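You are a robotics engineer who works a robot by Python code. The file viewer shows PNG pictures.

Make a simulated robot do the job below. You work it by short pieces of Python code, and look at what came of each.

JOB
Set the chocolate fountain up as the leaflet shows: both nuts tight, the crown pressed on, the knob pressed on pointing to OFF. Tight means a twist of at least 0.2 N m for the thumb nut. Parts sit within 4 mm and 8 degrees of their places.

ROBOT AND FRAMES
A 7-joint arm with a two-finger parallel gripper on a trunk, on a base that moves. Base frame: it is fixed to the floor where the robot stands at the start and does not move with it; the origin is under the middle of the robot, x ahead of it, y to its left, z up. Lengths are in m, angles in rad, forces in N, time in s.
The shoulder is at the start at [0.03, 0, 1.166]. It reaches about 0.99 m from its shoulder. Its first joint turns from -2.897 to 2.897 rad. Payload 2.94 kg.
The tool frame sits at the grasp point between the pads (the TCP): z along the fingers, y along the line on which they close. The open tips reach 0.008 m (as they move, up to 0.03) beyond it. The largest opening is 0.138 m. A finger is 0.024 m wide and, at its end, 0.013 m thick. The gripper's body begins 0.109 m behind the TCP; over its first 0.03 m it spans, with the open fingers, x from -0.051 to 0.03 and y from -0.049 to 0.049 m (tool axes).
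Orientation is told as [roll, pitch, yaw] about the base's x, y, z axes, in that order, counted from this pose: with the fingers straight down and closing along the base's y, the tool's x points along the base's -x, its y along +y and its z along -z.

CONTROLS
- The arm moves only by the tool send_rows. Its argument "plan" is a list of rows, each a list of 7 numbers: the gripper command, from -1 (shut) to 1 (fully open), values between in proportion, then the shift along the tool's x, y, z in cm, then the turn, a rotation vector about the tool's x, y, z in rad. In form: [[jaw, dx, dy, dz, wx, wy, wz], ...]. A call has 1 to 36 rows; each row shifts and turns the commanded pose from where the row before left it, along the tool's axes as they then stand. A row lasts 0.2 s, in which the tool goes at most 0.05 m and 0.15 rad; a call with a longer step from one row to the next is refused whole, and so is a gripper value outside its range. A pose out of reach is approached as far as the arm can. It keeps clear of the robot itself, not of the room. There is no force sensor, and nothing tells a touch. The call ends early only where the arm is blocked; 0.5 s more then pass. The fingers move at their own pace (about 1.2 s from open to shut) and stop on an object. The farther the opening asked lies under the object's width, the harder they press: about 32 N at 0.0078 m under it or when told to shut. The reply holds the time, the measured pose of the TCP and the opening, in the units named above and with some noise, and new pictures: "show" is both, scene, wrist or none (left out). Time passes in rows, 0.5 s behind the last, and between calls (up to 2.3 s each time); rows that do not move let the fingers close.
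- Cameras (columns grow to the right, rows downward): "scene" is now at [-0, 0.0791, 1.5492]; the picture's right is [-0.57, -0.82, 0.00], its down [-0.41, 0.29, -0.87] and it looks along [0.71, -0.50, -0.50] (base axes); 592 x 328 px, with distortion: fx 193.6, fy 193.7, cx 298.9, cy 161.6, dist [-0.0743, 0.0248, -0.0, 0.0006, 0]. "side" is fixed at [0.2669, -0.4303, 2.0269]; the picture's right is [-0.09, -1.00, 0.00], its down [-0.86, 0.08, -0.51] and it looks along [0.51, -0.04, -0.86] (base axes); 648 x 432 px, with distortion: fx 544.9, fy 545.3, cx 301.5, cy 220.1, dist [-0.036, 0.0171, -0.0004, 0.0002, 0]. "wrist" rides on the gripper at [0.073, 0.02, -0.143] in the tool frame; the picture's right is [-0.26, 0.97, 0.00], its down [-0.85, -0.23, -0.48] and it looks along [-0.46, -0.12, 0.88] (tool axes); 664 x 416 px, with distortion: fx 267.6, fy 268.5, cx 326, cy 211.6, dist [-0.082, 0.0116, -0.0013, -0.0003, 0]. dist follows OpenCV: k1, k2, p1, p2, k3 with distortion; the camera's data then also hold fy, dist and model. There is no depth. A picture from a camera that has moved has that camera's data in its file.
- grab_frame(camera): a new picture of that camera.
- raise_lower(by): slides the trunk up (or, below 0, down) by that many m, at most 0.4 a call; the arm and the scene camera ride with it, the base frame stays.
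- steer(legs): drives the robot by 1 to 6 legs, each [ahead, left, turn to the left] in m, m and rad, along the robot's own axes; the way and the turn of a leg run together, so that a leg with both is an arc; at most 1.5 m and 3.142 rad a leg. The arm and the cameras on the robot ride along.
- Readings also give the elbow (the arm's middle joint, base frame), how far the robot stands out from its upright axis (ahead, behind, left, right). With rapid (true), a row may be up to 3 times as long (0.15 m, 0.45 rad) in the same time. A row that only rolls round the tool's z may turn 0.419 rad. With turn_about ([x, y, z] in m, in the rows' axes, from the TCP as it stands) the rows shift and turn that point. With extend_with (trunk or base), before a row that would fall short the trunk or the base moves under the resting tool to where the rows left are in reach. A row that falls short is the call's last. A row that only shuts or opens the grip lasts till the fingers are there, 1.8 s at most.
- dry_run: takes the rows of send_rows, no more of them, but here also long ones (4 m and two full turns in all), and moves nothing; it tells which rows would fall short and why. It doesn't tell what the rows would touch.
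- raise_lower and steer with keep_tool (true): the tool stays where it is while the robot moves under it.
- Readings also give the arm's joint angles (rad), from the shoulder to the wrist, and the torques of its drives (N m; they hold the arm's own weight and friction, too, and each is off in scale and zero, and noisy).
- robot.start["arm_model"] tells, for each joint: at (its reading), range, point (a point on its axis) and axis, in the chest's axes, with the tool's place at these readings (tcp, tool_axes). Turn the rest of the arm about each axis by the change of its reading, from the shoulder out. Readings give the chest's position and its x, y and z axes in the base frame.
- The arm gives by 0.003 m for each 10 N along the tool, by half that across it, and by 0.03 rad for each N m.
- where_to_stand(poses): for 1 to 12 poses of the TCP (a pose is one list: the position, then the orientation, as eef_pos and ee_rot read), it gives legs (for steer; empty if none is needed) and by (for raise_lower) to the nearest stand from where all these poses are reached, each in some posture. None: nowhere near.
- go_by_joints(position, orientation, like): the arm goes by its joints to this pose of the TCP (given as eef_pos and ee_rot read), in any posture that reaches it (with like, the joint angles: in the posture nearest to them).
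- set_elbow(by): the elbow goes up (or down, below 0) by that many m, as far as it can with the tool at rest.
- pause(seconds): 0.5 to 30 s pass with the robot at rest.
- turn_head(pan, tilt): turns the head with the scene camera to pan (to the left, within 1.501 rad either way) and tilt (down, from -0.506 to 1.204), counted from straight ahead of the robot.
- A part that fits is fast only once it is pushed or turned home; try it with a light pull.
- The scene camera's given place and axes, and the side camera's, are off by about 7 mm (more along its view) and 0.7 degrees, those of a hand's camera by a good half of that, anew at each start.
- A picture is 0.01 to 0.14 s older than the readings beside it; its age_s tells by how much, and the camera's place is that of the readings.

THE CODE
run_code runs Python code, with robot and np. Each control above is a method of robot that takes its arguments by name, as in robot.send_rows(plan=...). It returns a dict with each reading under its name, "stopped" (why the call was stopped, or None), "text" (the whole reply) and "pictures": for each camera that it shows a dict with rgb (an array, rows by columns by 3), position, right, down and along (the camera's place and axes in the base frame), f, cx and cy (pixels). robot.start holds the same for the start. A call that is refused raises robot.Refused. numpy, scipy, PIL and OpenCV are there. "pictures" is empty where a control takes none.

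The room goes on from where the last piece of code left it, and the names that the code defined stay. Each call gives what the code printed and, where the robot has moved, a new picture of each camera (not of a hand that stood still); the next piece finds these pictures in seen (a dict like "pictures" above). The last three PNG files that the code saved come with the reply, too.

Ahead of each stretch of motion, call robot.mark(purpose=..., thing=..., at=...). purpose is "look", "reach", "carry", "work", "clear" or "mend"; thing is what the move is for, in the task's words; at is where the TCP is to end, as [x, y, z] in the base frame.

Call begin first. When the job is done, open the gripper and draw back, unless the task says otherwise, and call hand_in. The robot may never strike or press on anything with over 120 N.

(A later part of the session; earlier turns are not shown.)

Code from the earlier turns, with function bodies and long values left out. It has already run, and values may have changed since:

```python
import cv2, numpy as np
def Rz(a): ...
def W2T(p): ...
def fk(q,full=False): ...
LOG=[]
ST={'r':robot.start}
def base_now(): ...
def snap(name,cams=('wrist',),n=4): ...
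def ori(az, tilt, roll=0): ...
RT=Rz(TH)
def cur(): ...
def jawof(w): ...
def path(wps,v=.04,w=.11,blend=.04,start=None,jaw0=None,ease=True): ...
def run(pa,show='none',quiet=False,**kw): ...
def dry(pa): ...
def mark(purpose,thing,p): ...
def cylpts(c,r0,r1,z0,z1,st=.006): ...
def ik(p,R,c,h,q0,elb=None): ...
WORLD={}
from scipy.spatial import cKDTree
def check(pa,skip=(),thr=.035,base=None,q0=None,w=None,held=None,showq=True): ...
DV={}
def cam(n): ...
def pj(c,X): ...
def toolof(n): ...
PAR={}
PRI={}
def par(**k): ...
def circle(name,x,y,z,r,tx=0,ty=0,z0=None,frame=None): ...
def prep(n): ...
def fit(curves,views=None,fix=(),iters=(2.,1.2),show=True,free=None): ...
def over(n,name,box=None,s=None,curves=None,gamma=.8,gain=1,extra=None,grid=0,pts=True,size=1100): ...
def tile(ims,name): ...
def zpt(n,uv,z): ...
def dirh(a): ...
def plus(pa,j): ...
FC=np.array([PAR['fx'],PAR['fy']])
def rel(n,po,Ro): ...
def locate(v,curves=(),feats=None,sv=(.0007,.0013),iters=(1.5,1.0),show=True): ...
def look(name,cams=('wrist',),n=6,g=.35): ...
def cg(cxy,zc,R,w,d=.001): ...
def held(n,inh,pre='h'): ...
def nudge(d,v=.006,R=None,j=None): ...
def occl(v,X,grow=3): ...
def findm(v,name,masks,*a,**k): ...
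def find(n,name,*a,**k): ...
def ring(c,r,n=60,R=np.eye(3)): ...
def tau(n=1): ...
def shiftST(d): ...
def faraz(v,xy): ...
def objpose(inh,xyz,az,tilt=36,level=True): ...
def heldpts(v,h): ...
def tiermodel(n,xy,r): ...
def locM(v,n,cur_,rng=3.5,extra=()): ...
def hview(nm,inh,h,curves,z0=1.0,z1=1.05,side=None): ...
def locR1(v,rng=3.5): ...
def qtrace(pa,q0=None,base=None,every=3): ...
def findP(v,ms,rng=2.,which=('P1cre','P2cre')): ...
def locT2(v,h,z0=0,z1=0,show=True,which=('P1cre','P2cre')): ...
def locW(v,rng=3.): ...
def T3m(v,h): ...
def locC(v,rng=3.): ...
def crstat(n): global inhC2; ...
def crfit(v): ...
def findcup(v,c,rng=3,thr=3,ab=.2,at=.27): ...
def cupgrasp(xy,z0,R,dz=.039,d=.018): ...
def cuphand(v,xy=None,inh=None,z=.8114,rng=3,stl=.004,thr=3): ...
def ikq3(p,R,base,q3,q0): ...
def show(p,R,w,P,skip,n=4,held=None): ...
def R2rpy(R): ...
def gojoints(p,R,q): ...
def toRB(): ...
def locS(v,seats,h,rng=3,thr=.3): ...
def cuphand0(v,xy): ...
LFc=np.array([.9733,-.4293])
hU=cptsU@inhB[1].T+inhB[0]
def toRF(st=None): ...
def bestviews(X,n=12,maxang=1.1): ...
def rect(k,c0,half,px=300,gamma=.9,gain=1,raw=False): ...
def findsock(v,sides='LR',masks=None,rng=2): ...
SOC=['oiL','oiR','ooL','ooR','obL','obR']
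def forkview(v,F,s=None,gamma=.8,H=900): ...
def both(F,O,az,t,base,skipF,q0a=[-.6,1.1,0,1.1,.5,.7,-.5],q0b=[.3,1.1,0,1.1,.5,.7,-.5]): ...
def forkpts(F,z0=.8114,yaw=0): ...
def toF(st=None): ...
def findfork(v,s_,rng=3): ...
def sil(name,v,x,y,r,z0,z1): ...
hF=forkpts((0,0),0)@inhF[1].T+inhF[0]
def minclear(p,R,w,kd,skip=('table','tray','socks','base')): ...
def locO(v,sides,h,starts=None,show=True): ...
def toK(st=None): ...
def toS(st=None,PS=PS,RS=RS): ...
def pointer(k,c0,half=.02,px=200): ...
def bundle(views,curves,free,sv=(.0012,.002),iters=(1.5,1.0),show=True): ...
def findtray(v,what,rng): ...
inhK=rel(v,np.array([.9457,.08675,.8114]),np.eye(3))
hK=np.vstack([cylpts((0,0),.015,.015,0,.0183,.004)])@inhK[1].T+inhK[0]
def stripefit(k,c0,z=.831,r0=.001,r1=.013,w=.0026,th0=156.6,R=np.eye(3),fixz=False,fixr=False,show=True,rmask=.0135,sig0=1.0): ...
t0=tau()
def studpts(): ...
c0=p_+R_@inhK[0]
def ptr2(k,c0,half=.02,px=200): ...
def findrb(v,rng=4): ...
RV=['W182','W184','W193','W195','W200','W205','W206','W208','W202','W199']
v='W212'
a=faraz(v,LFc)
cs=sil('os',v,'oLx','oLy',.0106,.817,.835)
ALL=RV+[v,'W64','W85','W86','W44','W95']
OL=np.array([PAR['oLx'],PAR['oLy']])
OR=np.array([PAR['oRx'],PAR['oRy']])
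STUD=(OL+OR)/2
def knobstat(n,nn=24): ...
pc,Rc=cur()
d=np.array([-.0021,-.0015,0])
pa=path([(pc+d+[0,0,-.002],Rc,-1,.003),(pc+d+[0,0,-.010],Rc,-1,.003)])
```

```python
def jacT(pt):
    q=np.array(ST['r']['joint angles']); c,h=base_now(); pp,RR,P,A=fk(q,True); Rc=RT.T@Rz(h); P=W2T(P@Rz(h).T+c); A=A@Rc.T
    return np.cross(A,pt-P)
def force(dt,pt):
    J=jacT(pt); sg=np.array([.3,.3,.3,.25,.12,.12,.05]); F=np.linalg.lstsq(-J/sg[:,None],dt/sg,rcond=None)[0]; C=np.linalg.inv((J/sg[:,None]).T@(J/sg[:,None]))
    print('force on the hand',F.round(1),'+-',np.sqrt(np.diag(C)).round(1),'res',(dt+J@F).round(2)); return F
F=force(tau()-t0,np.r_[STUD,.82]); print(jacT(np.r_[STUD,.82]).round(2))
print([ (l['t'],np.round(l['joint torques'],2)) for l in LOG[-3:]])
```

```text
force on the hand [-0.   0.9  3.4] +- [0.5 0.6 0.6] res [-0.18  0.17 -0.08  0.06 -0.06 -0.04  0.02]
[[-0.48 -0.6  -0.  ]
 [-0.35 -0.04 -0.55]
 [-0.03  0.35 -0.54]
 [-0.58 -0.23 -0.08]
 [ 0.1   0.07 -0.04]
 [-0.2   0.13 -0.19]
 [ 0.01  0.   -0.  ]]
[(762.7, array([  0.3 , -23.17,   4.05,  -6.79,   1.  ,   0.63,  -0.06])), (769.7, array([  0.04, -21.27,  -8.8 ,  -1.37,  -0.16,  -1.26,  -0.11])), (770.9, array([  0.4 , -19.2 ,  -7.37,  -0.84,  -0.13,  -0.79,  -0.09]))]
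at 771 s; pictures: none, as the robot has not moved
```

```python
mark('work','knob',cur()[0]+[0,0,-.007])
run(nudge([0,0,-.0045],v=.002)); knobstat('214'); F=force(tau()-t0,np.r_[STUD,.82])
```

```text
t 772.3 stopped None tcp(T) [ 0.8736 -0.5593  0.8435] err mm [ 2.9  1.1 -1. ] rad [-0.001 -0.002  0.001] w 0.0301 
  q [-0.105, 1.567, -1.154, 1.22, 0.983, 0.389, 0.55] tau [1.72, -19.44, -9.33, -0.54, -0.54, -0.86, -0.02] chest [ 0.2451 -0.0987  1.167 ] elbow [ 0.6377 -0.0913  1.1533]
W214 tool [ 0.8726 -0.559   0.8446] tool-cmd [1.9 1.4 0.1] [-0.7 -2.2  2.6]
W214 dv [-0.8  1.3  1.1  3.6 -1.5 -1.9] rb:72,0.17 rc:30,0.32 oiL:54,0.49 Brim:6,0.51
knob base [ 0.8758 -0.5723  0.8143] off stud [-0.   1.2] tool-cmd [0.8 2.8 0.7] dtau [ 1.68  1.83 -0.53  0.83 -0.38  0.4   0.09]
force on the hand [1.2 2.  1.5] +- [0.5 0.6 0.6] res [-0.1   0.54 -0.66 -0.45 -0.2   0.14  0.1 ]
at 772 s; pictures: scene, wrist, side, a.png
```

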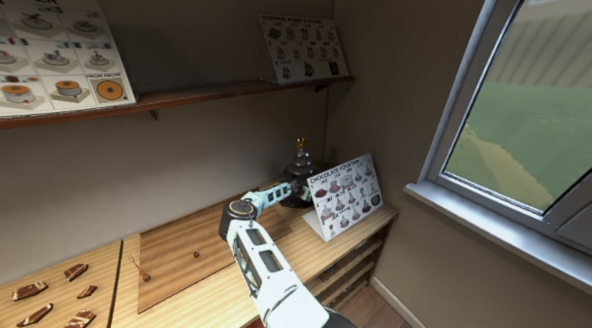

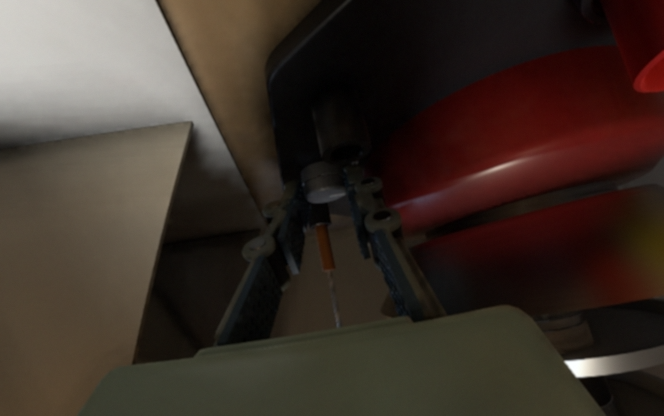

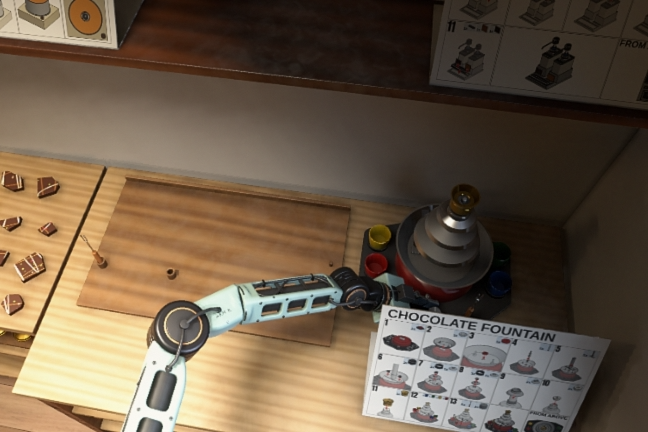

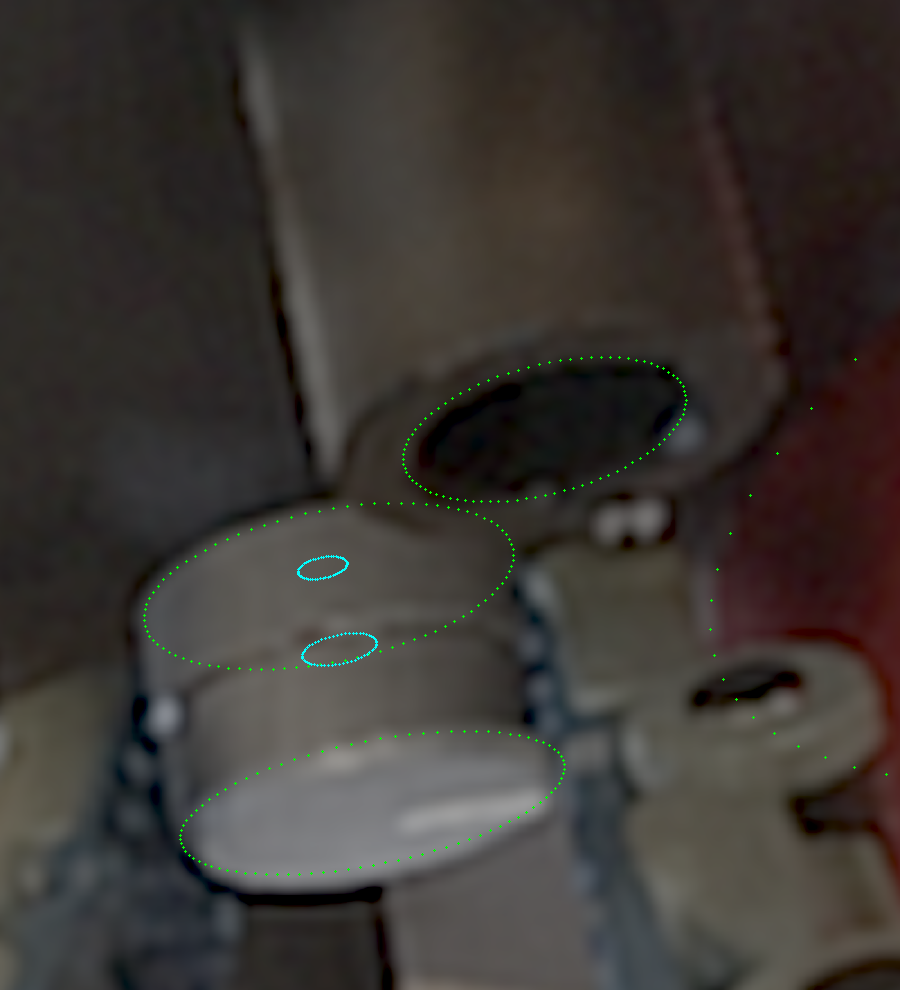

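```python
pc,Rc=cur(); d=np.array([.0006,.001,0])
mark('work','knob',pc+[0,0,-.003])
run(path([(pc+d+[0,0,-.003],Rc,-1,.002),(pc+d+[0,0,-.012],Rc,-1,.003)])); knobstat('215'); F=force(tau()-t0,np.r_[STUD,.82])
```

```text
t 773.7 stopped None tcp(T) [ 0.8722 -0.5575  0.8436] err mm [ 0.8  1.8 11.1] rad [-0.015 -0.007  0.003] w 0.0301 
  q [-0.108, 1.585, -1.162, 1.215, 0.979, 0.382, 0.572] tau [0.68, -11.44, -0.85, -0.69, 0.56, 1.19, 0.01] chest [ 0.2417 -0.0981  1.1673] elbow [ 0.6354 -0.0899  1.1507]
W215 tool [ 0.8721 -0.5595  0.844 ] tool-cmd [ 0.7 -0.2 11.5] [-15.8  -3.9   0.8]
W215 dv [ 0.2  2.3 -0.4  4.8 -1.5 -1.2] rb:78,0.17 rc:28,0.45 oiL:31,0.43 Brim:6,0.26
knob base [ 0.8763 -0.5723  0.8123] off stud [0.6 1.2] tool-cmd [ 0.7  2.2 10.4] dtau [0.64 9.83 7.95 0.68 0.72 2.45 0.12]
force on the hand [-2.5  3.6 18.3] +- [0.5 0.6 0.6] res [-0.35  0.55 -0.54  0.   -0.04  0.01  0.13]
at 774 s; pictures: scene, wrist, side, a.png
```

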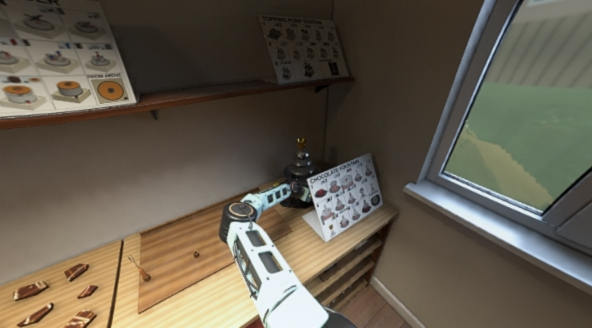

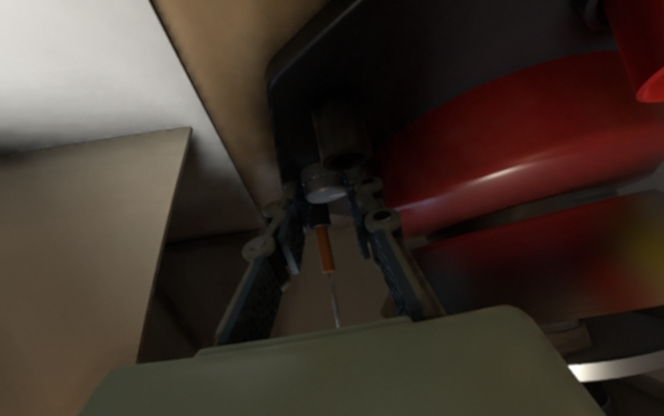

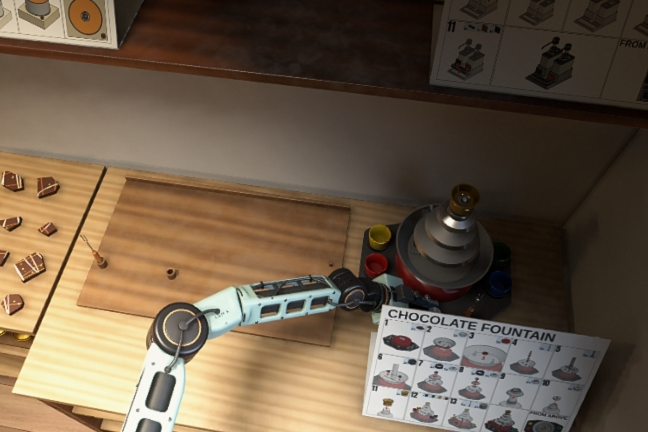

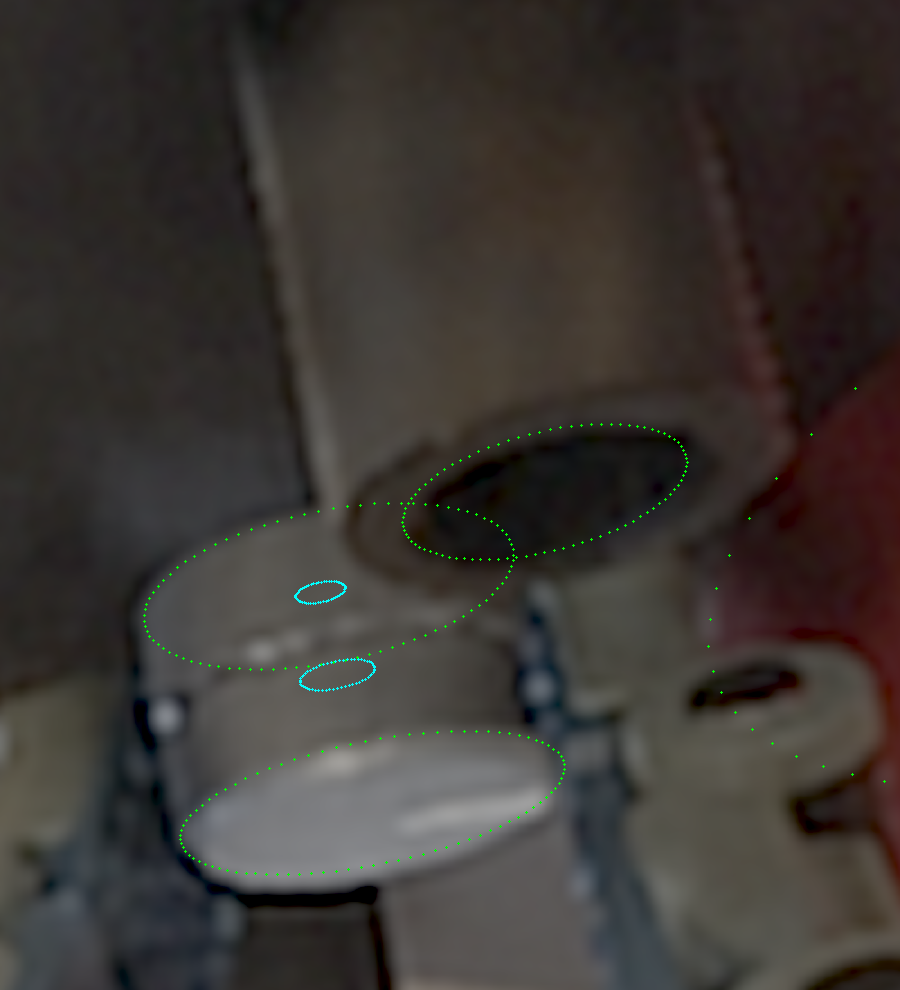

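```python
mark('work','knob',cur()[0]+[0,0,.0145])
run(nudge([0,0,.0145],v=.004)); knobstat('216'); F=force(tau()-t0,np.r_[STUD,.82])
```

```text
t 775.1 stopped None tcp(T) [ 0.8723 -0.5579  0.8439] err mm [ 0.9  1.5 -3.1] rad [ 0.002 -0.001  0.001] w 0.0301 
  q [-0.103, 1.564, -1.15, 1.22, 0.976, 0.391, 0.555] tau [1.4, -23.27, -10.98, -1.57, -0.69, -1.68, -0.15] chest [ 0.2446 -0.1012  1.1675] elbow [ 0.633  -0.0924  1.1522]
W216 tool [ 0.8724 -0.5588  0.8451] tool-cmd [ 1.   0.6 -1.9] [ 0.3 -1.4  1.1]
W216 dv [-0.4  0.9 -1.9  0.6 -0.2  0.2] rb:71,0.13 rc:15,0.43 oiL:48,0.34 Brim:6,0.23
knob base [ 0.8762 -0.5726  0.8123] off stud [0.4 0.8] tool-cmd [ 0.7  1.5 -3.9] dtau [ 1.36 -2.   -2.18 -0.2  -0.53 -0.42 -0.04]
force on the hand [ 1.   0.7 -3.9] +- [0.5 0.6 0.6] res [ 0.49 -0.23  0.1  -0.62 -0.22  0.18 -0.03]
at 775 s; pictures: scene, wrist, side, a.png
```

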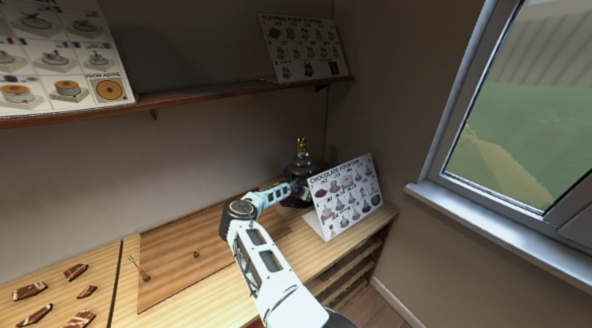

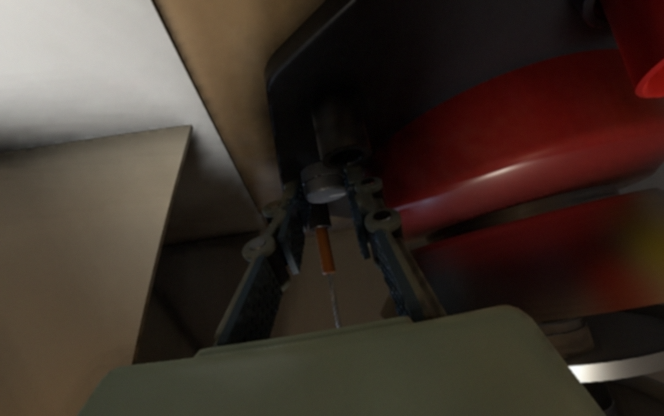

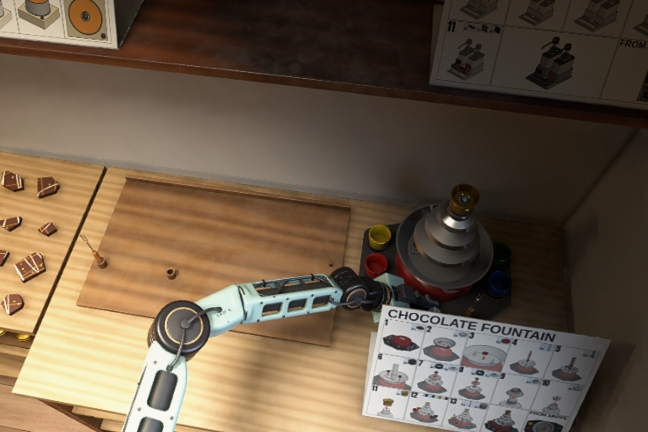

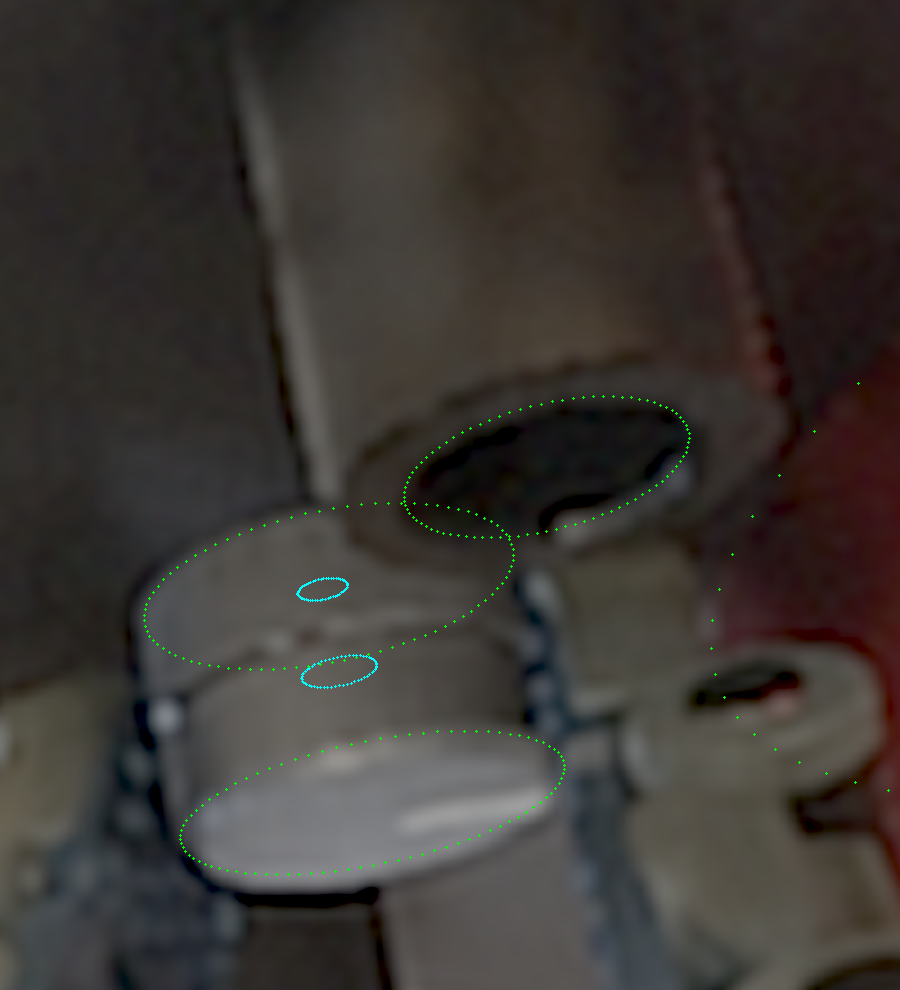

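```python
WORLD['knob']=cylpts(STUD,.015,.015,.812,.831,.004); b0=base_now(); FLv=np.array([.8842,.2458])
for t in (10,14,18):
    for az in (-40,-48,-56):
        R=ori(az,t,0); p=cg(OL,.848,R,.012); kd=cKDTree((forkpts(OL,.8117)-p)@R)
        worst=min((max(minclear(p+[du,dv,dz],R,.012,kd) for du,dv in ((0,0),(.005,.02),(.012,.035),(0,.035))),dz) for dz in (.06,.09,.12))
        q,e,P=ikq3(p,R,b0,-.3,[.3,1.1,0,1.1,-.5,.7,.8]); p2=cg(FLv,.848,R,.012); q2,e2,P2=ikq3(p2,R,b0,-.3,[-.6,1.2,0,.9,-.5,.9,1.2])
        print(t,az,'r%.3f'%np.linalg.norm(P[5]-P[1]),show(p,R,.024,P,('table','base','socks'),2),'| hover',show(p+[0,0,.035],R,.012,None,('table','base','socks'),2),'| up %d %s'%(worst[0][0]*1e3,worst[0][1]),'| pick r%.3f e%.4f'%(np.linalg.norm(P2[5]-P2[1]),e2))
```

```text
10 -40 r0.682 25:bowl/k2 26:leaflet/wrist | hover 12:leaflet/cam 19:bowl/k1 | up 30 bowl/tip | pick r0.688 e0.0000
10 -48 r0.683 21:bowl/k2 29:leaflet/wrist | hover 16:bowl/k1 25:leaflet/body | up 29 bowl/tip | pick r0.694 e0.0000
10 -56 r0.685 17:bowl/k2 31:knob/tip | hover 13:bowl/k1 27:leaflet/body | up 29 leaflet/body | pick r0.700 e0.0000
14 -40 r0.662 13:leaflet/wrist 30:bowl/k2 | hover 13:leaflet/cam 21:bowl/k1 | up 30 bowl/tip | pick r0.683 e0.0000
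14 -48 r0.664 17:leaflet/wrist 26:bowl/k2 | hover 16:leaflet/body 18:bowl/k1 | up 29 bowl/tip | pick r0.691 e0.0001
14 -56 r0.667 22:bowl/k2 22:leaflet/wrist | hover 16:bowl/k1 19:leaflet/body | up 27 bowl/tip | pick r0.700 e0.0001
18 -40 r0.642 0:leaflet/wrist 33:knob/tip | hover 5:leaflet/body 24:bowl/k1 | up 21 leaflet/body | pick r0.678 e0.0000
18 -48 r0.644 5:leaflet/wrist 30:bowl/k1 | hover 6:leaflet/body 21:bowl/k1 | up 23 leaflet/body | pick r0.689 e0.0000
18 -56 r0.648 12:leaflet/wrist 27:bowl/k2 | hover 11:leaflet/body 18:bowl/k1 | up 27 leaflet/body | pick r0.701 e0.0000
at 775 s; pictures: none, as the robot has not moved
```

```python
J42=jawof(.041); pc,Rc=cur(); f=dirh(-75); pc=pc+[0.0003,.0003,-.0025]
a_=[(pc,Rc,-1),(pc,Rc,J42)]
w_=[(pc+[0,0,.016]-.008*f,Rc,J42,.01),(pc+[-.008,.030,.042],Rc,J42,.025),(pc+[-.013,.085,.085],Rc,J42),(pc+[0,.17,.12],ori(-70,42,0),J42)]
pa1=a_+path(w_,start=a_[-1][:2],jaw0=J42,v=.045)
check(pa1,thr=.04); q1=qtrace(pa1)
AL,TL=-48,11; RL=ori(AL,TL,0); GL=cg(FLv,.8485,RL,.012); preL=GL+[0,0,.03]-.02*dirh(AL)
JF=jawof(.040)
pa2=path([(np.array([.84,-.12,1.03]),ori(-58,24,0),JF),(np.array([.83,.16,1.04]),RL,JF),(preL+[-.006,0,.115],RL,JF),(preL,RL,JF,.025)],start=pa1[-1][:2],jaw0=J42,v=.045)
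check(pa2,q0=q1,thr=.06); q2=qtrace(pa2,q1)
for i in range(len(pa2)-9,len(pa2)): print(i,(pa2[i][0]-GL).round(3),show(pa2[i][0],pa2[i][1],.04,None,('table','tray'),1))
pa3=path([(GL,RL,JF,.015)],start=pa2[-1][:2],jaw0=JF); check(pa3,q0=q2,thr=.05); q3=qtrace(pa3,q2)
hL=(forkpts(FLv)-GL)@RL; PL=cg(OL,.8488,RL,.012)
def toL(st,PL=PL,RL=RL): return path([(st[0]+[0,0,.042],st[1],-1,.015),(st[0]+[-.008,-.04,.085],RL,-1),(np.array([.875,-.10,.985]),RL,-1),(PL+[.012,.12,.10],RL,-1),(PL+[.008,.04,.062],RL,-1,.035),(PL+[0,0,.035],RL,-1,.015)],start=st,jaw0=-1,v=.045)
pa4=toL((GL,RL)); check(pa4,q0=q3,thr=.06,w=.012,held=hL,skip=('forkL',)); q4=qtrace(pa4,q3)
q5,e,P=ik(PL,RL,*b0,q4); print(show(PL,RL,.024,P,('table','base','socks')))
print(dry(pa1+pa2+pa3))
```

```text
rows 11 ik err 0.0002 reach 0.620 q [-0.51  1.25 -1.22  1.58  0.9   0.55  0.48] {'knob': (-4, 'tip', 0), 'base': (1, 'tip', 1), 'table': (16, 'tip', 1), 'bowl': (18, 'k1', 5), 'socks': (20, 'k1', 0), 'leaflet': (23, 'body', 6)}
   max step [0.09 0.06 0.02 0.08 0.02 0.05 0.02] end [-0.51  1.25 -1.22  1.58  0.9   0.55  0.48]
rows 22 ik err 0.0002 reach 0.693 q [-0.91  1.39 -1.08  0.7   0.9   1.33  1.17] {'forkL': (12, 'tip', 17), 'holders': (47, 'tip', 21)}
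   max step [0.08 0.08 0.03 0.22 0.02 0.07 0.11] end [-0.91  1.39 -1.08  0.7   0.9   1.33  1.17]
13 [-0.052 -0.076  0.159] 71:forkL/tip
14 [-0.04  -0.036  0.154] 42:forkL/tip
15 [-0.026 -0.002  0.144] 30:forkL/tip
16 [-0.019  0.014  0.127] 18:forkL/tip
17 [-0.017  0.015  0.104] 12:forkL/tip
18 [-0.016  0.015  0.08 ] 13:forkL/tip
19 [-0.015  0.015  0.056] 14:forkL/tip
20 [-0.014  0.015  0.037] 14:forkL/tip
21 [-0.013  0.015  0.03 ] 13:forkL/tip
rows 5 ik err 0.0001 reach 0.693 q [-0.87  1.44 -1.07  0.67  0.91  1.3   1.16] {'forkL': (13, 'tip', 0), 'holders': (16, 'tip', 4), 'tray': (36, 'tip', 4), 'table': (47, 'tip', 4)}
   max step [0.02 0.02 0.   0.01 0.   0.01 0.  ] end [-0.87  1.44 -1.07  0.67  0.91  1.3   1.16]
rows 25 ik err 0.0002 reach 0.693 q [ 0.24  1.31 -0.97  0.82  0.98  1.15 -0.08] {'holders': (4, 'held', 0), 'tray': (5, 'held', 0), 'socks': (9, 'held', 24), 'base': (10, 'held', 24), 'table': (16, 'held', 0), 'bowl': (17, 'k1', 24), 'leaflet': (23, 'body', 24), 'knob': (54, 'held', 24), 'T1': (57, 'k1', 24), 'T2': (59, 'body', 24)}
   max step [0.11 0.07 0.02 0.15 0.01 0.05 0.11] end [ 0.24  1.31 -0.97  0.82  0.98  1.15 -0.08]
22:bowl/k2 26:leaflet/wrist 31:knob/tip 52:T2/body
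every row is in reach
at 775 s; pictures: scene, wrist, side
```

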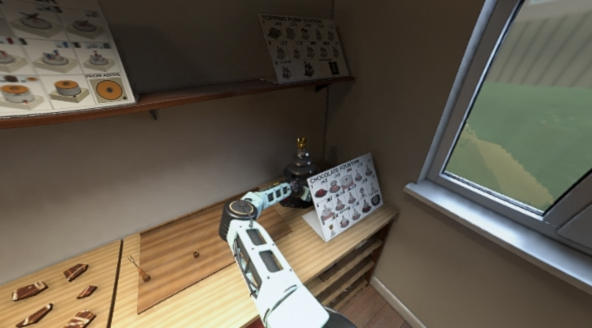

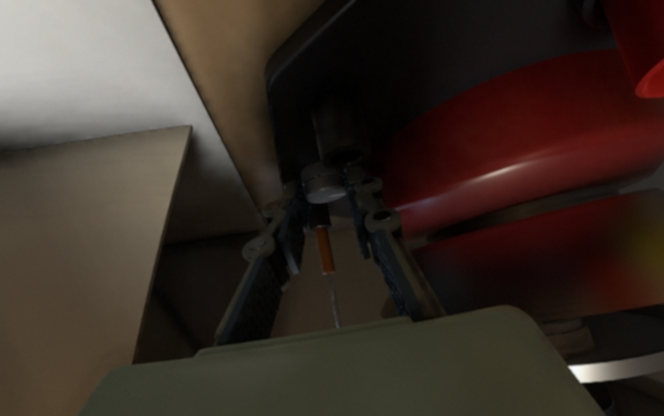

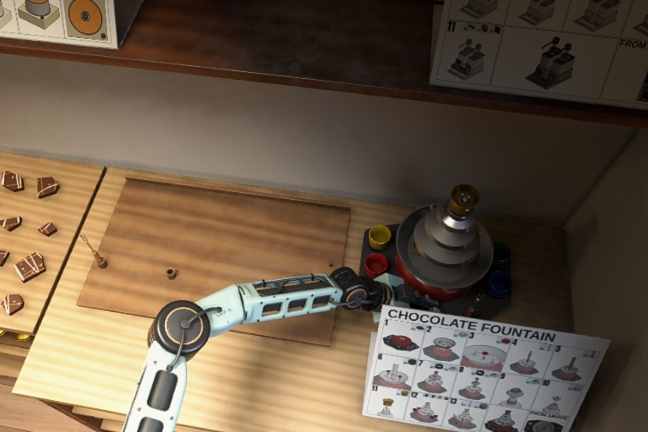

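```python
mark('clear','knob',pa1[-1][0]); r=run(pa1); snap('217',('wrist','side'),16)
JF=jawof(.052); preL=GL+[0,0,.03]-.026*dirh(AL)
pa2=path([(np.array([.84,-.12,1.03]),ori(-58,24,0),JF),(np.array([.825,.17,1.045]),RL,JF),(preL+[-.006,0,.125],RL,JF),(preL,RL,JF,.025)],v=.045)
check(pa2,thr=.06)
if not r['stopped']:
    mark('reach','fork',GL); run(pa2); look('218',n=10)
v='W218'; par(hLx=(FLv[0],.003),hLy=(FLv[1],.003),fLx=(FLv[0],.003),fLy=(FLv[1],.003))
over(v,'a.png',box=(240,110,420,340),s=4.5,curves=['hbL','htL','ftL'])
DV['W217']=DV['W216'].copy(); locO('W217','L',None)
over('W217','b.png',box=(220,30,450,200),s=6,curves=['oiL','oiR'],extra=[ring(np.r_[STUD,.8302],.015),np.array([np.r_[STUD+t*dirh(-1)[:2],.8315] for t in np.linspace(.002,.013,5)])],gamma=.5,pts=False)
print(pointer('W217',np.r_[STUD,.8315]))
```

```text
t 778.0 stopped None tcp(T) [ 0.8726 -0.3885  0.9647] err mm [0.9 0.5 0.2] rad [-0.003 -0.002  0.002] w 0.0407 
  q [-0.503, 1.248, -1.218, 1.587, 0.902, 0.536, 0.476] tau [0.95, -17.0, -9.26, -3.31, -0.3, -1.0, -0.02] chest [ 0.2441 -0.0993  1.169 ] elbow [0.592  0.0392 1.2709]
rows 22 ik err 0.0002 reach 0.693 q [-0.93  1.39 -1.08  0.72  0.9   1.33  1.17] {'forkL': (19, 'tip', 17), 'holders': (50, 'tip', 21)}
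t 782.7 stopped None tcp(T) [0.8711 0.2614 0.9086] err mm [0.7 0.3 0.1] rad [-0.003 -0.001  0.001] w 0.0519 
  q [-0.925, 1.393, -1.087, 0.709, 0.901, 1.33, 1.176] tau [0.16, -24.18, -4.99, -3.78, -0.23, -0.22, -0.13] chest [ 0.2438 -0.0992  1.1673] elbow [0.5124 0.1696 1.2151]
W218 tool [0.8701 0.2605 0.9085] tool-cmd [-0.3 -0.6 -0.1] [-3.8  1.7 -0.1]
W217 dv [-1.2  2.   1.1 -2.1 -1.7 -1.2] oiL:29,0.50 ooL:17,0.17 obL:19,0.15 Brim:82,0.21
tool-cmd [   0.1 -647.5   57.6]
(np.float64(2.2523120270805594), np.float64(-12.69709253199016), np.float64(0.008170482805149917))
at 783 s; pictures: scene, wrist, side, a.png, b.png
```

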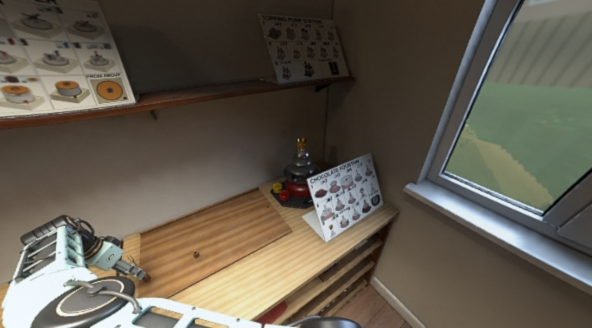

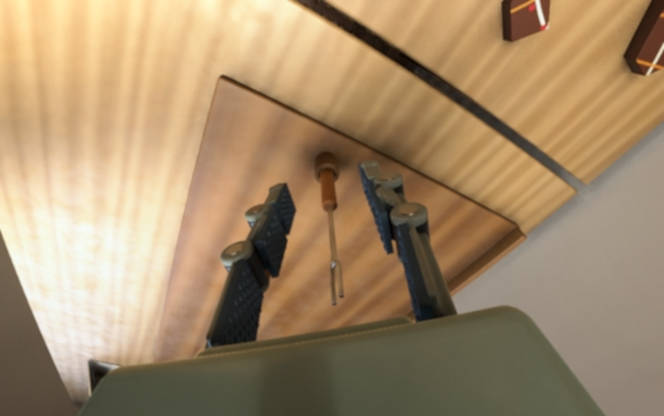

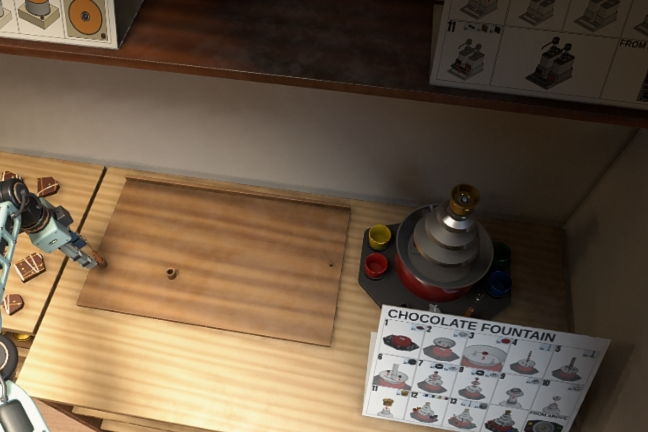

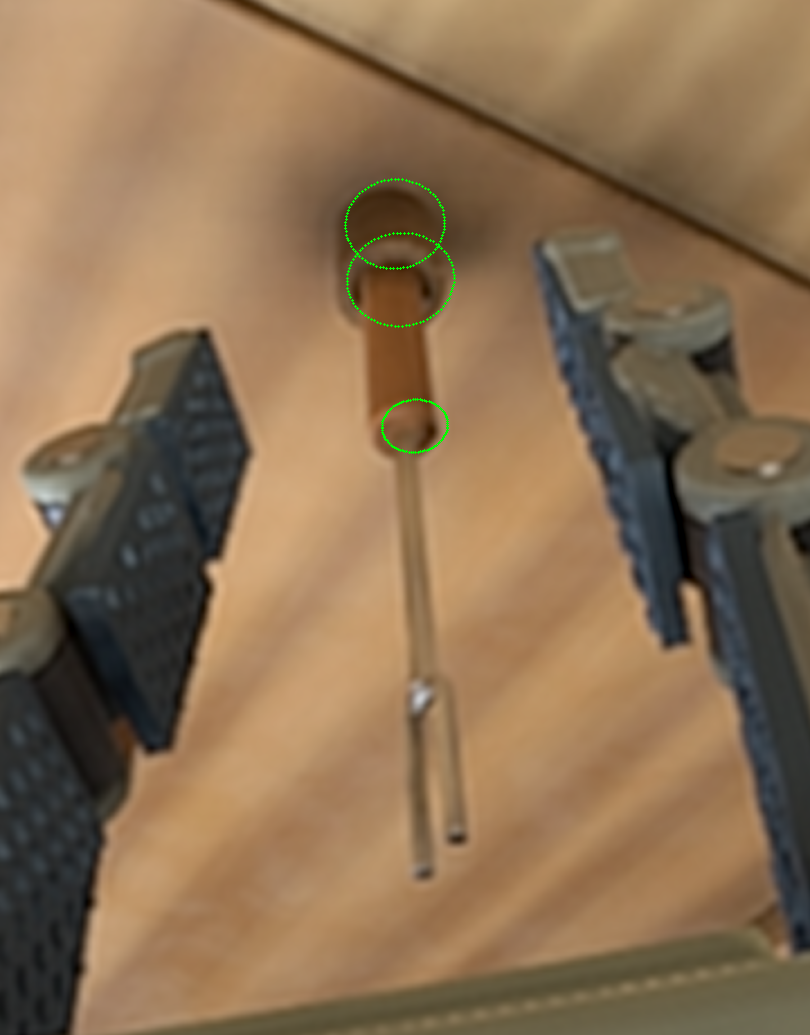

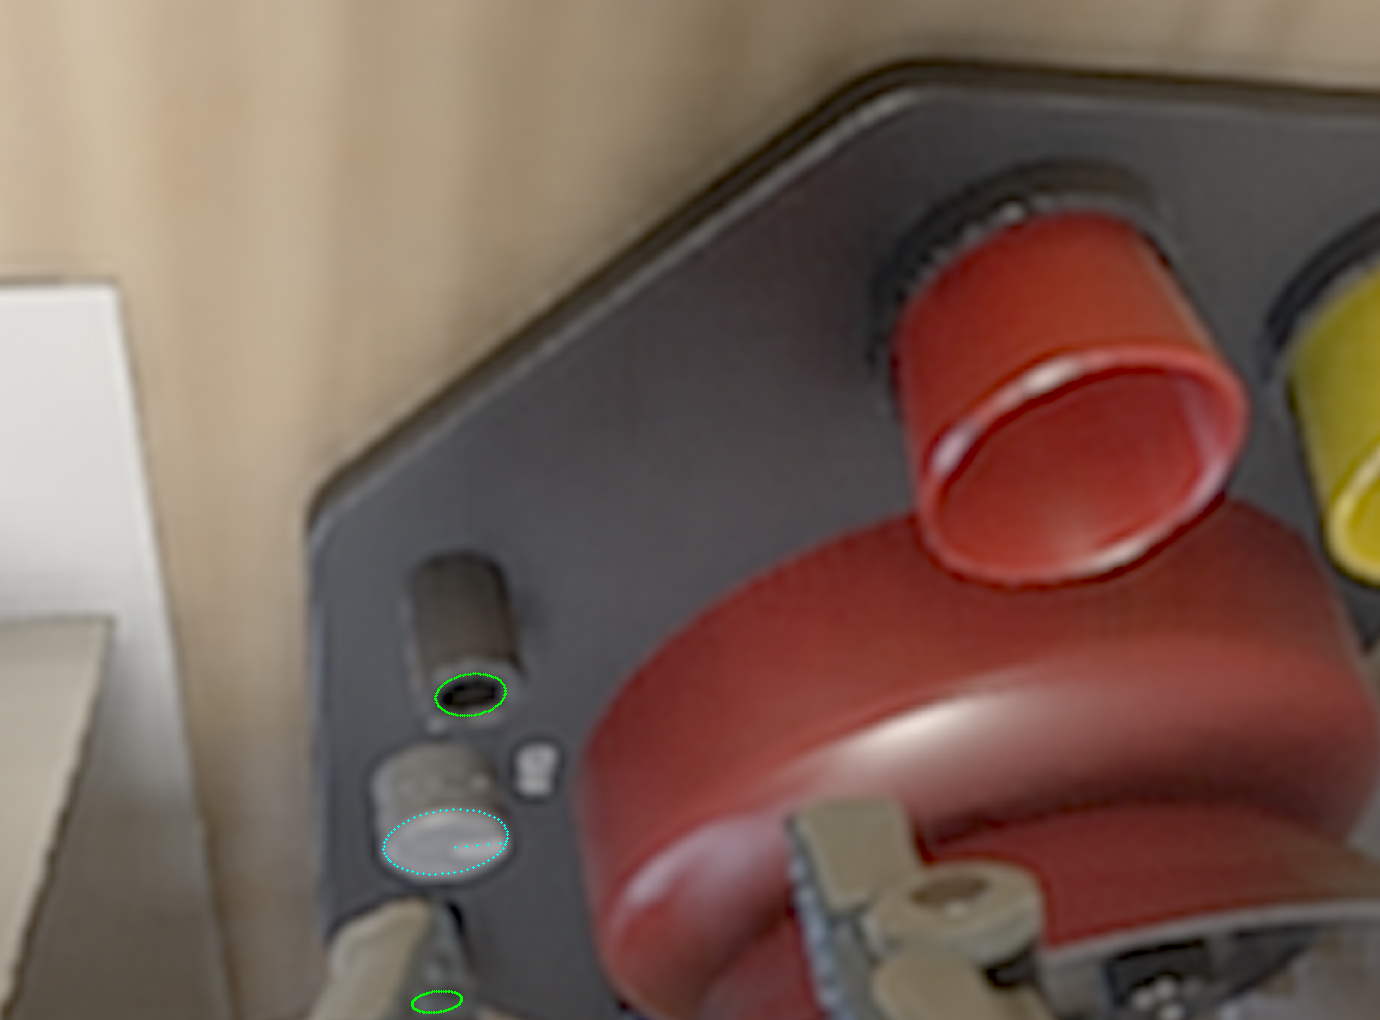

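```python
v='W218'; X=zpt(v,(329.5,205.5),.8814); print(X,zpt(v,(326.5,161.5),.8114))
par(fLx=(X[0],.002),fLy=(X[1],.002),hLx=(X[0],.002),hLy=(X[1],.002),fk_r=(.0057,.0002))
findfork(v,'L',2.5); cs=sil('fs',v,'fLx','fLy','fk_r',.848,.874)
for c_ in cs: find(v,c_,2,thr=2,step=.8)
fit(['hbL','htL','ftL']+cs,views=[v],free=['hLx','hLy','fLx','fLy'])
over(v,'a.png',box=(295,140,365,225),s=10,curves=['hbL','htL','ftL']+cs)
print(zpt(v,(333.8,304),.9614),zpt(v,(341.5,295.5),.9614))
off=toolof(v)[0]-cur()[0]; print(off)
```

```text
[0.8832 0.2441 0.8814] [0.8844 0.2436 0.8114]
hLx 883.2(0.1)  hLy 243.4(0.1)  fLx 883.0(0.1)  fLy 243.9(0.1)
    W218/hbL:33,0.13 W218/htL:33,0.21 W218/ftL:18,0.14 W218/fsa:21,0.09 W218/fsb:22,0.04
[0.8837 0.239  0.9614] [0.8836 0.2477 0.9614]
[-0.0003 -0.0005 -0.0001]
at 783 s; pictures: a.png
```

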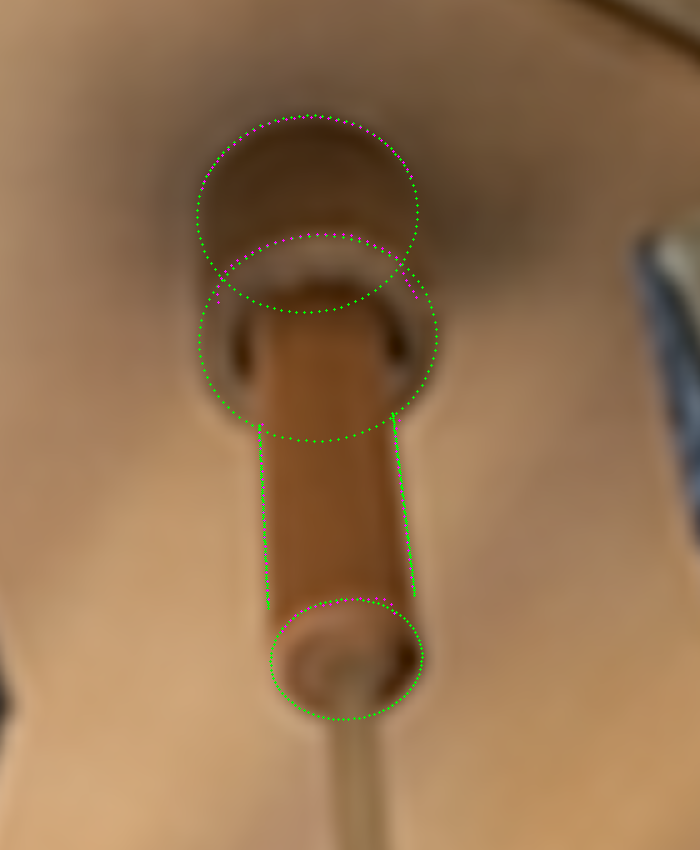

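```python
FLv=np.array([.8831,.2437]); shiftST(off*.8)
GL=cg(FLv,.8485,RL,.012,d=.006); print('fork in tool axes at tip height',RL.T@(np.r_[FLv,.85]-GL),RL.T@(np.r_[FLv,.8814]-GL))
PL=cg(OL,.8488,RL,.012,d=.006)
for dz in (0,.035): print(show(PL+[0,0,dz],RL,.012,None,('table','base','socks','forkL')))
J28=jawof(.028)
pa=path([(GL+[0,0,.008]-.004*dirh(AL),RL,J28,.025),(GL,RL,J28,.012)]); check(pa)
mark('reach','fork',GL); run(plus(pa,-1)); look('219',n=10)
v='W219'; findfork(v,'L',3)
fit(['hbL','htL'],views=[v],free=['hLx','hLy'])
over(v,'a.png',box=(260,120,420,350),s=4.5,curves=['hbL','htL'],extra=[np.array([np.r_[PAR['hLx'],PAR['hLy'],z] for z in np.arange(.8114,.963,.005)]),ring(np.r_[PAR['hLx'],PAR['hLy'],.8814],.0057)])
```

```text
fork in tool axes at tip height [ 0.0058 -0.      0.0279] [-0.0002 -0.     -0.0029]
23:leaflet/wrist 29:bowl/k2 38:knob/tip 56:T1/body
20:leaflet/body 21:bowl/k1 61:T1/k1 63:T2/body
rows 4 ik err 0.0002 reach 0.690 q [-0.89  1.43 -1.07  0.7   0.92  1.29  1.15] {'forkL': (5, 'tip', 3), 'holders': (14, 'tip', 3)}
t 784.5 stopped None tcp(T) [0.8848 0.2434 0.8788] err mm [ 1.4 -0.   0.3] rad [-0.003 -0.001  0.001] w 0.0118 
  q [-0.883, 1.435, -1.065, 0.691, 0.904, 1.288, 1.159] tau [0.37, -23.98, -4.94, -3.96, -0.3, -0.13, -0.09] chest [ 0.2439 -0.0993  1.1673] elbow [0.5276 0.1605 1.2027]
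W219 tool [0.8842 0.2436 0.8793] tool-cmd [0.9 0.2 0.8] [-2.6  0.6 -0.1]
hLx 884.9(0.1)  hLy 242.7(0.1)
    W219/hbL:39,0.19 W219/htL:37,0.38
at 785 s; pictures: scene, wrist, side, a.png
```

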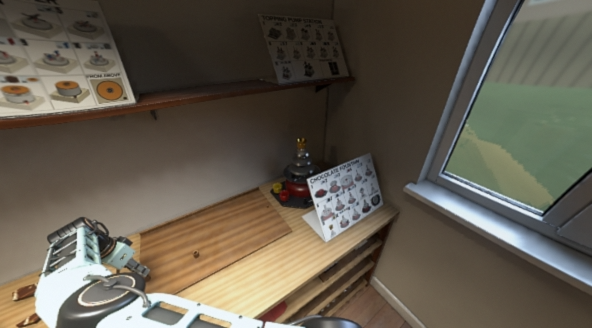

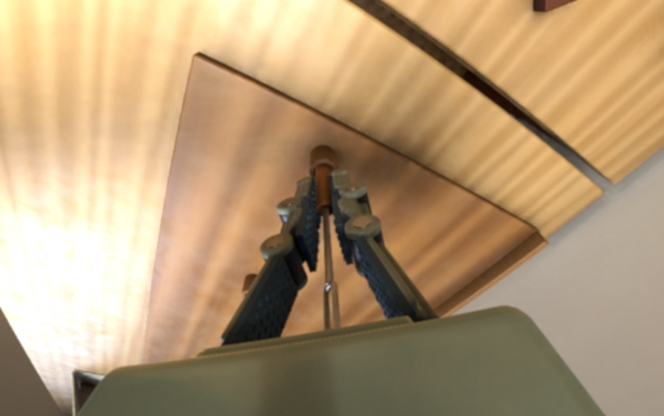

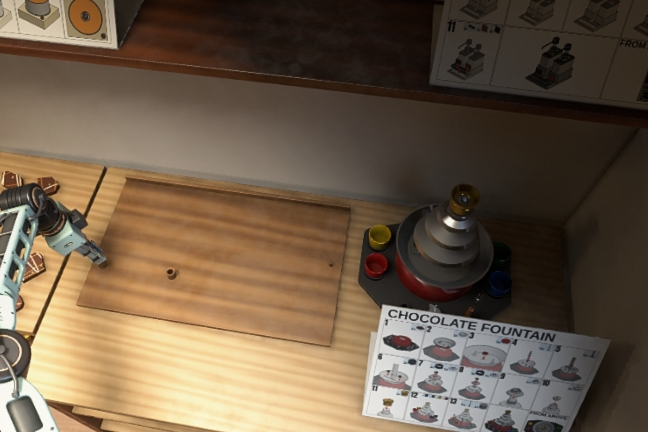

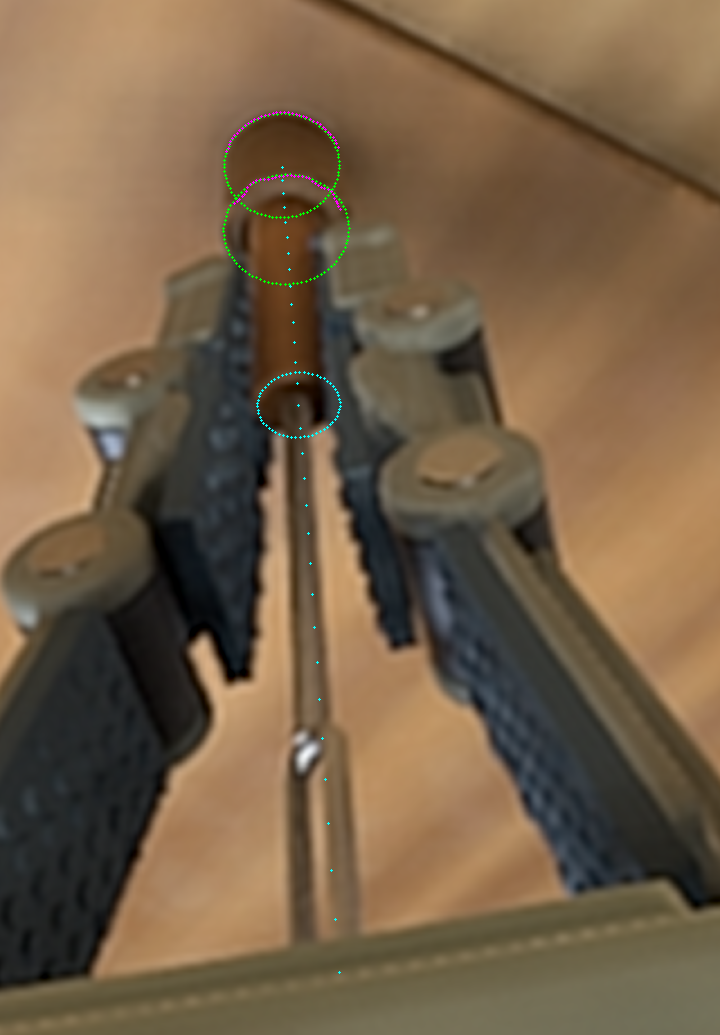

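```python
inhF=rel(v,np.array([PAR['hLx'],PAR['hLy'],.8114]),np.eye(3)); print(inhF[0])
WORLD.pop('forkL',None); hF=forkpts((0,0),0)@inhF[1].T+inhF[0]; kF=cKDTree(hF); hF1=hF[(hF@inhF[1]-inhF[0]@inhF[1])[:,2]<.07]
PL,RP=objpose(inhF,np.r_[OL,.8117],AL,TL); pc,Rc=cur()
pa4=path([(pc+[0,0,.042],Rc,-1,.015),(pc+[-.008,-.04,.085],RP,-1),(np.array([.878,-.10,.985]),RP,-1),(PL+[.018,.12,.095],RP,-1),(PL+[.010,.04,.060],RP,-1,.035),(PL+[0,0,.035],RP,-1,.015)],v=.045)
check(pa4,thr=.06,w=.012,held=hF); qtrace(pa4); print(dry(pa4+[(PL,RP,-1)]))
for i in range(len(pa4)-8,len(pa4)): print(i,(pa4[i][0]-PL).round(3),minclear(pa4[i][0],RP,.012,kF))
```

```text
[0.0119 0.     0.0669]
rows 25 ik err 0.0002 reach 0.690 q [ 0.22  1.3  -0.97  0.86  0.97  1.14 -0.09] {'holders': (1, 'held', 0), 'tray': (4, 'held', 0), 'socks': (9, 'held', 24), 'base': (10, 'held', 24), 'table': (16, 'held', 0), 'leaflet': (20, 'body', 24), 'bowl': (23, 'k1', 24), 'knob': (54, 'held', 24), 'cLF': (60, 'held', 19)}
   max step [0.11 0.07 0.02 0.14 0.01 0.05 0.1 ] end [ 0.22  1.3  -0.97  0.86  0.97  1.14 -0.09]
every row is in reach
17 [0.017 0.134 0.094] (np.float64(0.08143192408423927), 'leaflet/body')
18 [0.016 0.098 0.085] (np.float64(0.05493500815043286), 'leaflet/body')
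19 [0.013 0.066 0.071] (np.float64(0.03652814635001388), 'leaflet/body')
20 [0.009 0.041 0.06 ] (np.float64(0.031691839290885614), 'leaflet/body')
21 [0.006 0.026 0.051] (np.float64(0.027348414916468358), 'leaflet/body')
22 [0.003 0.013 0.043] (np.float64(0.02350087688663548), 'leaflet/body')
23 [0.001 0.004 0.037] (np.float64(0.02045671243272677), 'leaflet/body')
24 [0.    0.    0.035] (np.float64(0.01954088179193865), 'leaflet/body')
at 785 s; pictures: scene, wrist, side
```

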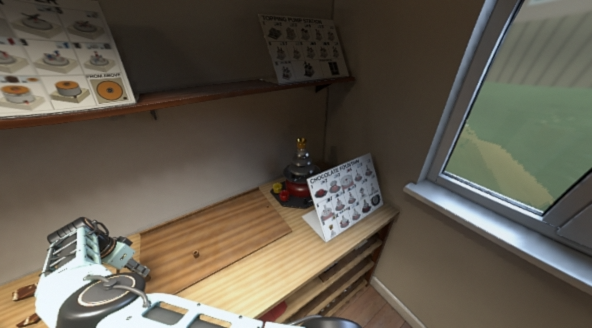

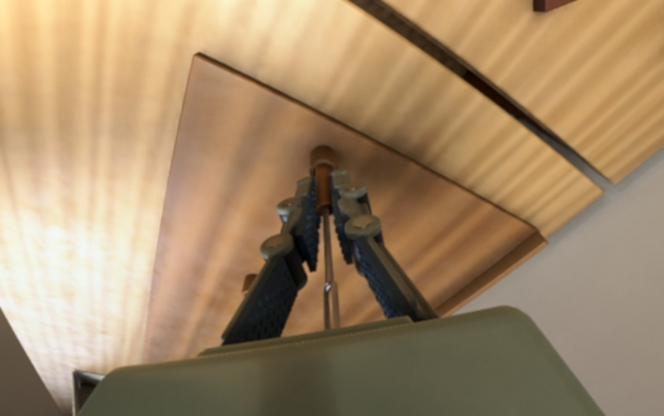

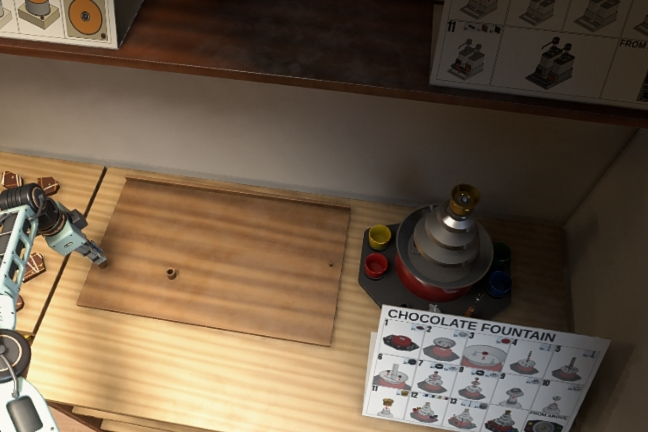

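```python
mark('carry','fork',PL); run(pa4); look('220',n=20); t0=tau()
v='W220'; locO(v,'LR',hF1); held(v,inhF); print('fork end',np.round([PAR['hx'],PAR['hy'],PAR['hz']],4),OL,PAR['htx'],PAR['hty'])
over(v,'a.png',box=(0,0,664,416),s=2,curves=['hf_b','hf_t','Brim','rb','rc']+SOC,gamma=.5,pts=False)
over(v,'b.png',box=(285,115,355,205),s=11,curves=['hf_b','oiL','ooL','obL'],gamma=.45)
```

```text
t 790.0 stopped None tcp(T) [ 0.877  -0.4999  0.9135] err mm [ 1.   0.7 -1.1] rad [-0.    -0.002  0.001] w 0.0118 
  q [0.222, 1.293, -0.956, 0.869, 0.962, 1.127, -0.089] tau [0.17, -23.11, -5.53, -5.46, -0.02, -0.24, -0.04] chest [ 0.2445 -0.0988  1.1665] elbow [ 0.6127 -0.2044  1.2471]
W220 tool [ 0.8764 -0.4996  0.9131] tool-cmd [ 0.3  1.  -1.5] [ 0.  -1.4  0.2]
W220 dv [-0.1  0.1  0.4  1.2  1.8 -1.9] oiL:20,0.10 ooL:26,0.48 obL:29,0.06 Brim:33,0.13
tool-cmd [-0.4  0.9 -0.8]
fork end [ 0.8766 -0.5003  0.8454] [ 0.8767 -0.5015] 0.0012232120293046136 0.0003699502895181866
at 790 s; pictures: scene, wrist, side, a.png, b.png
```

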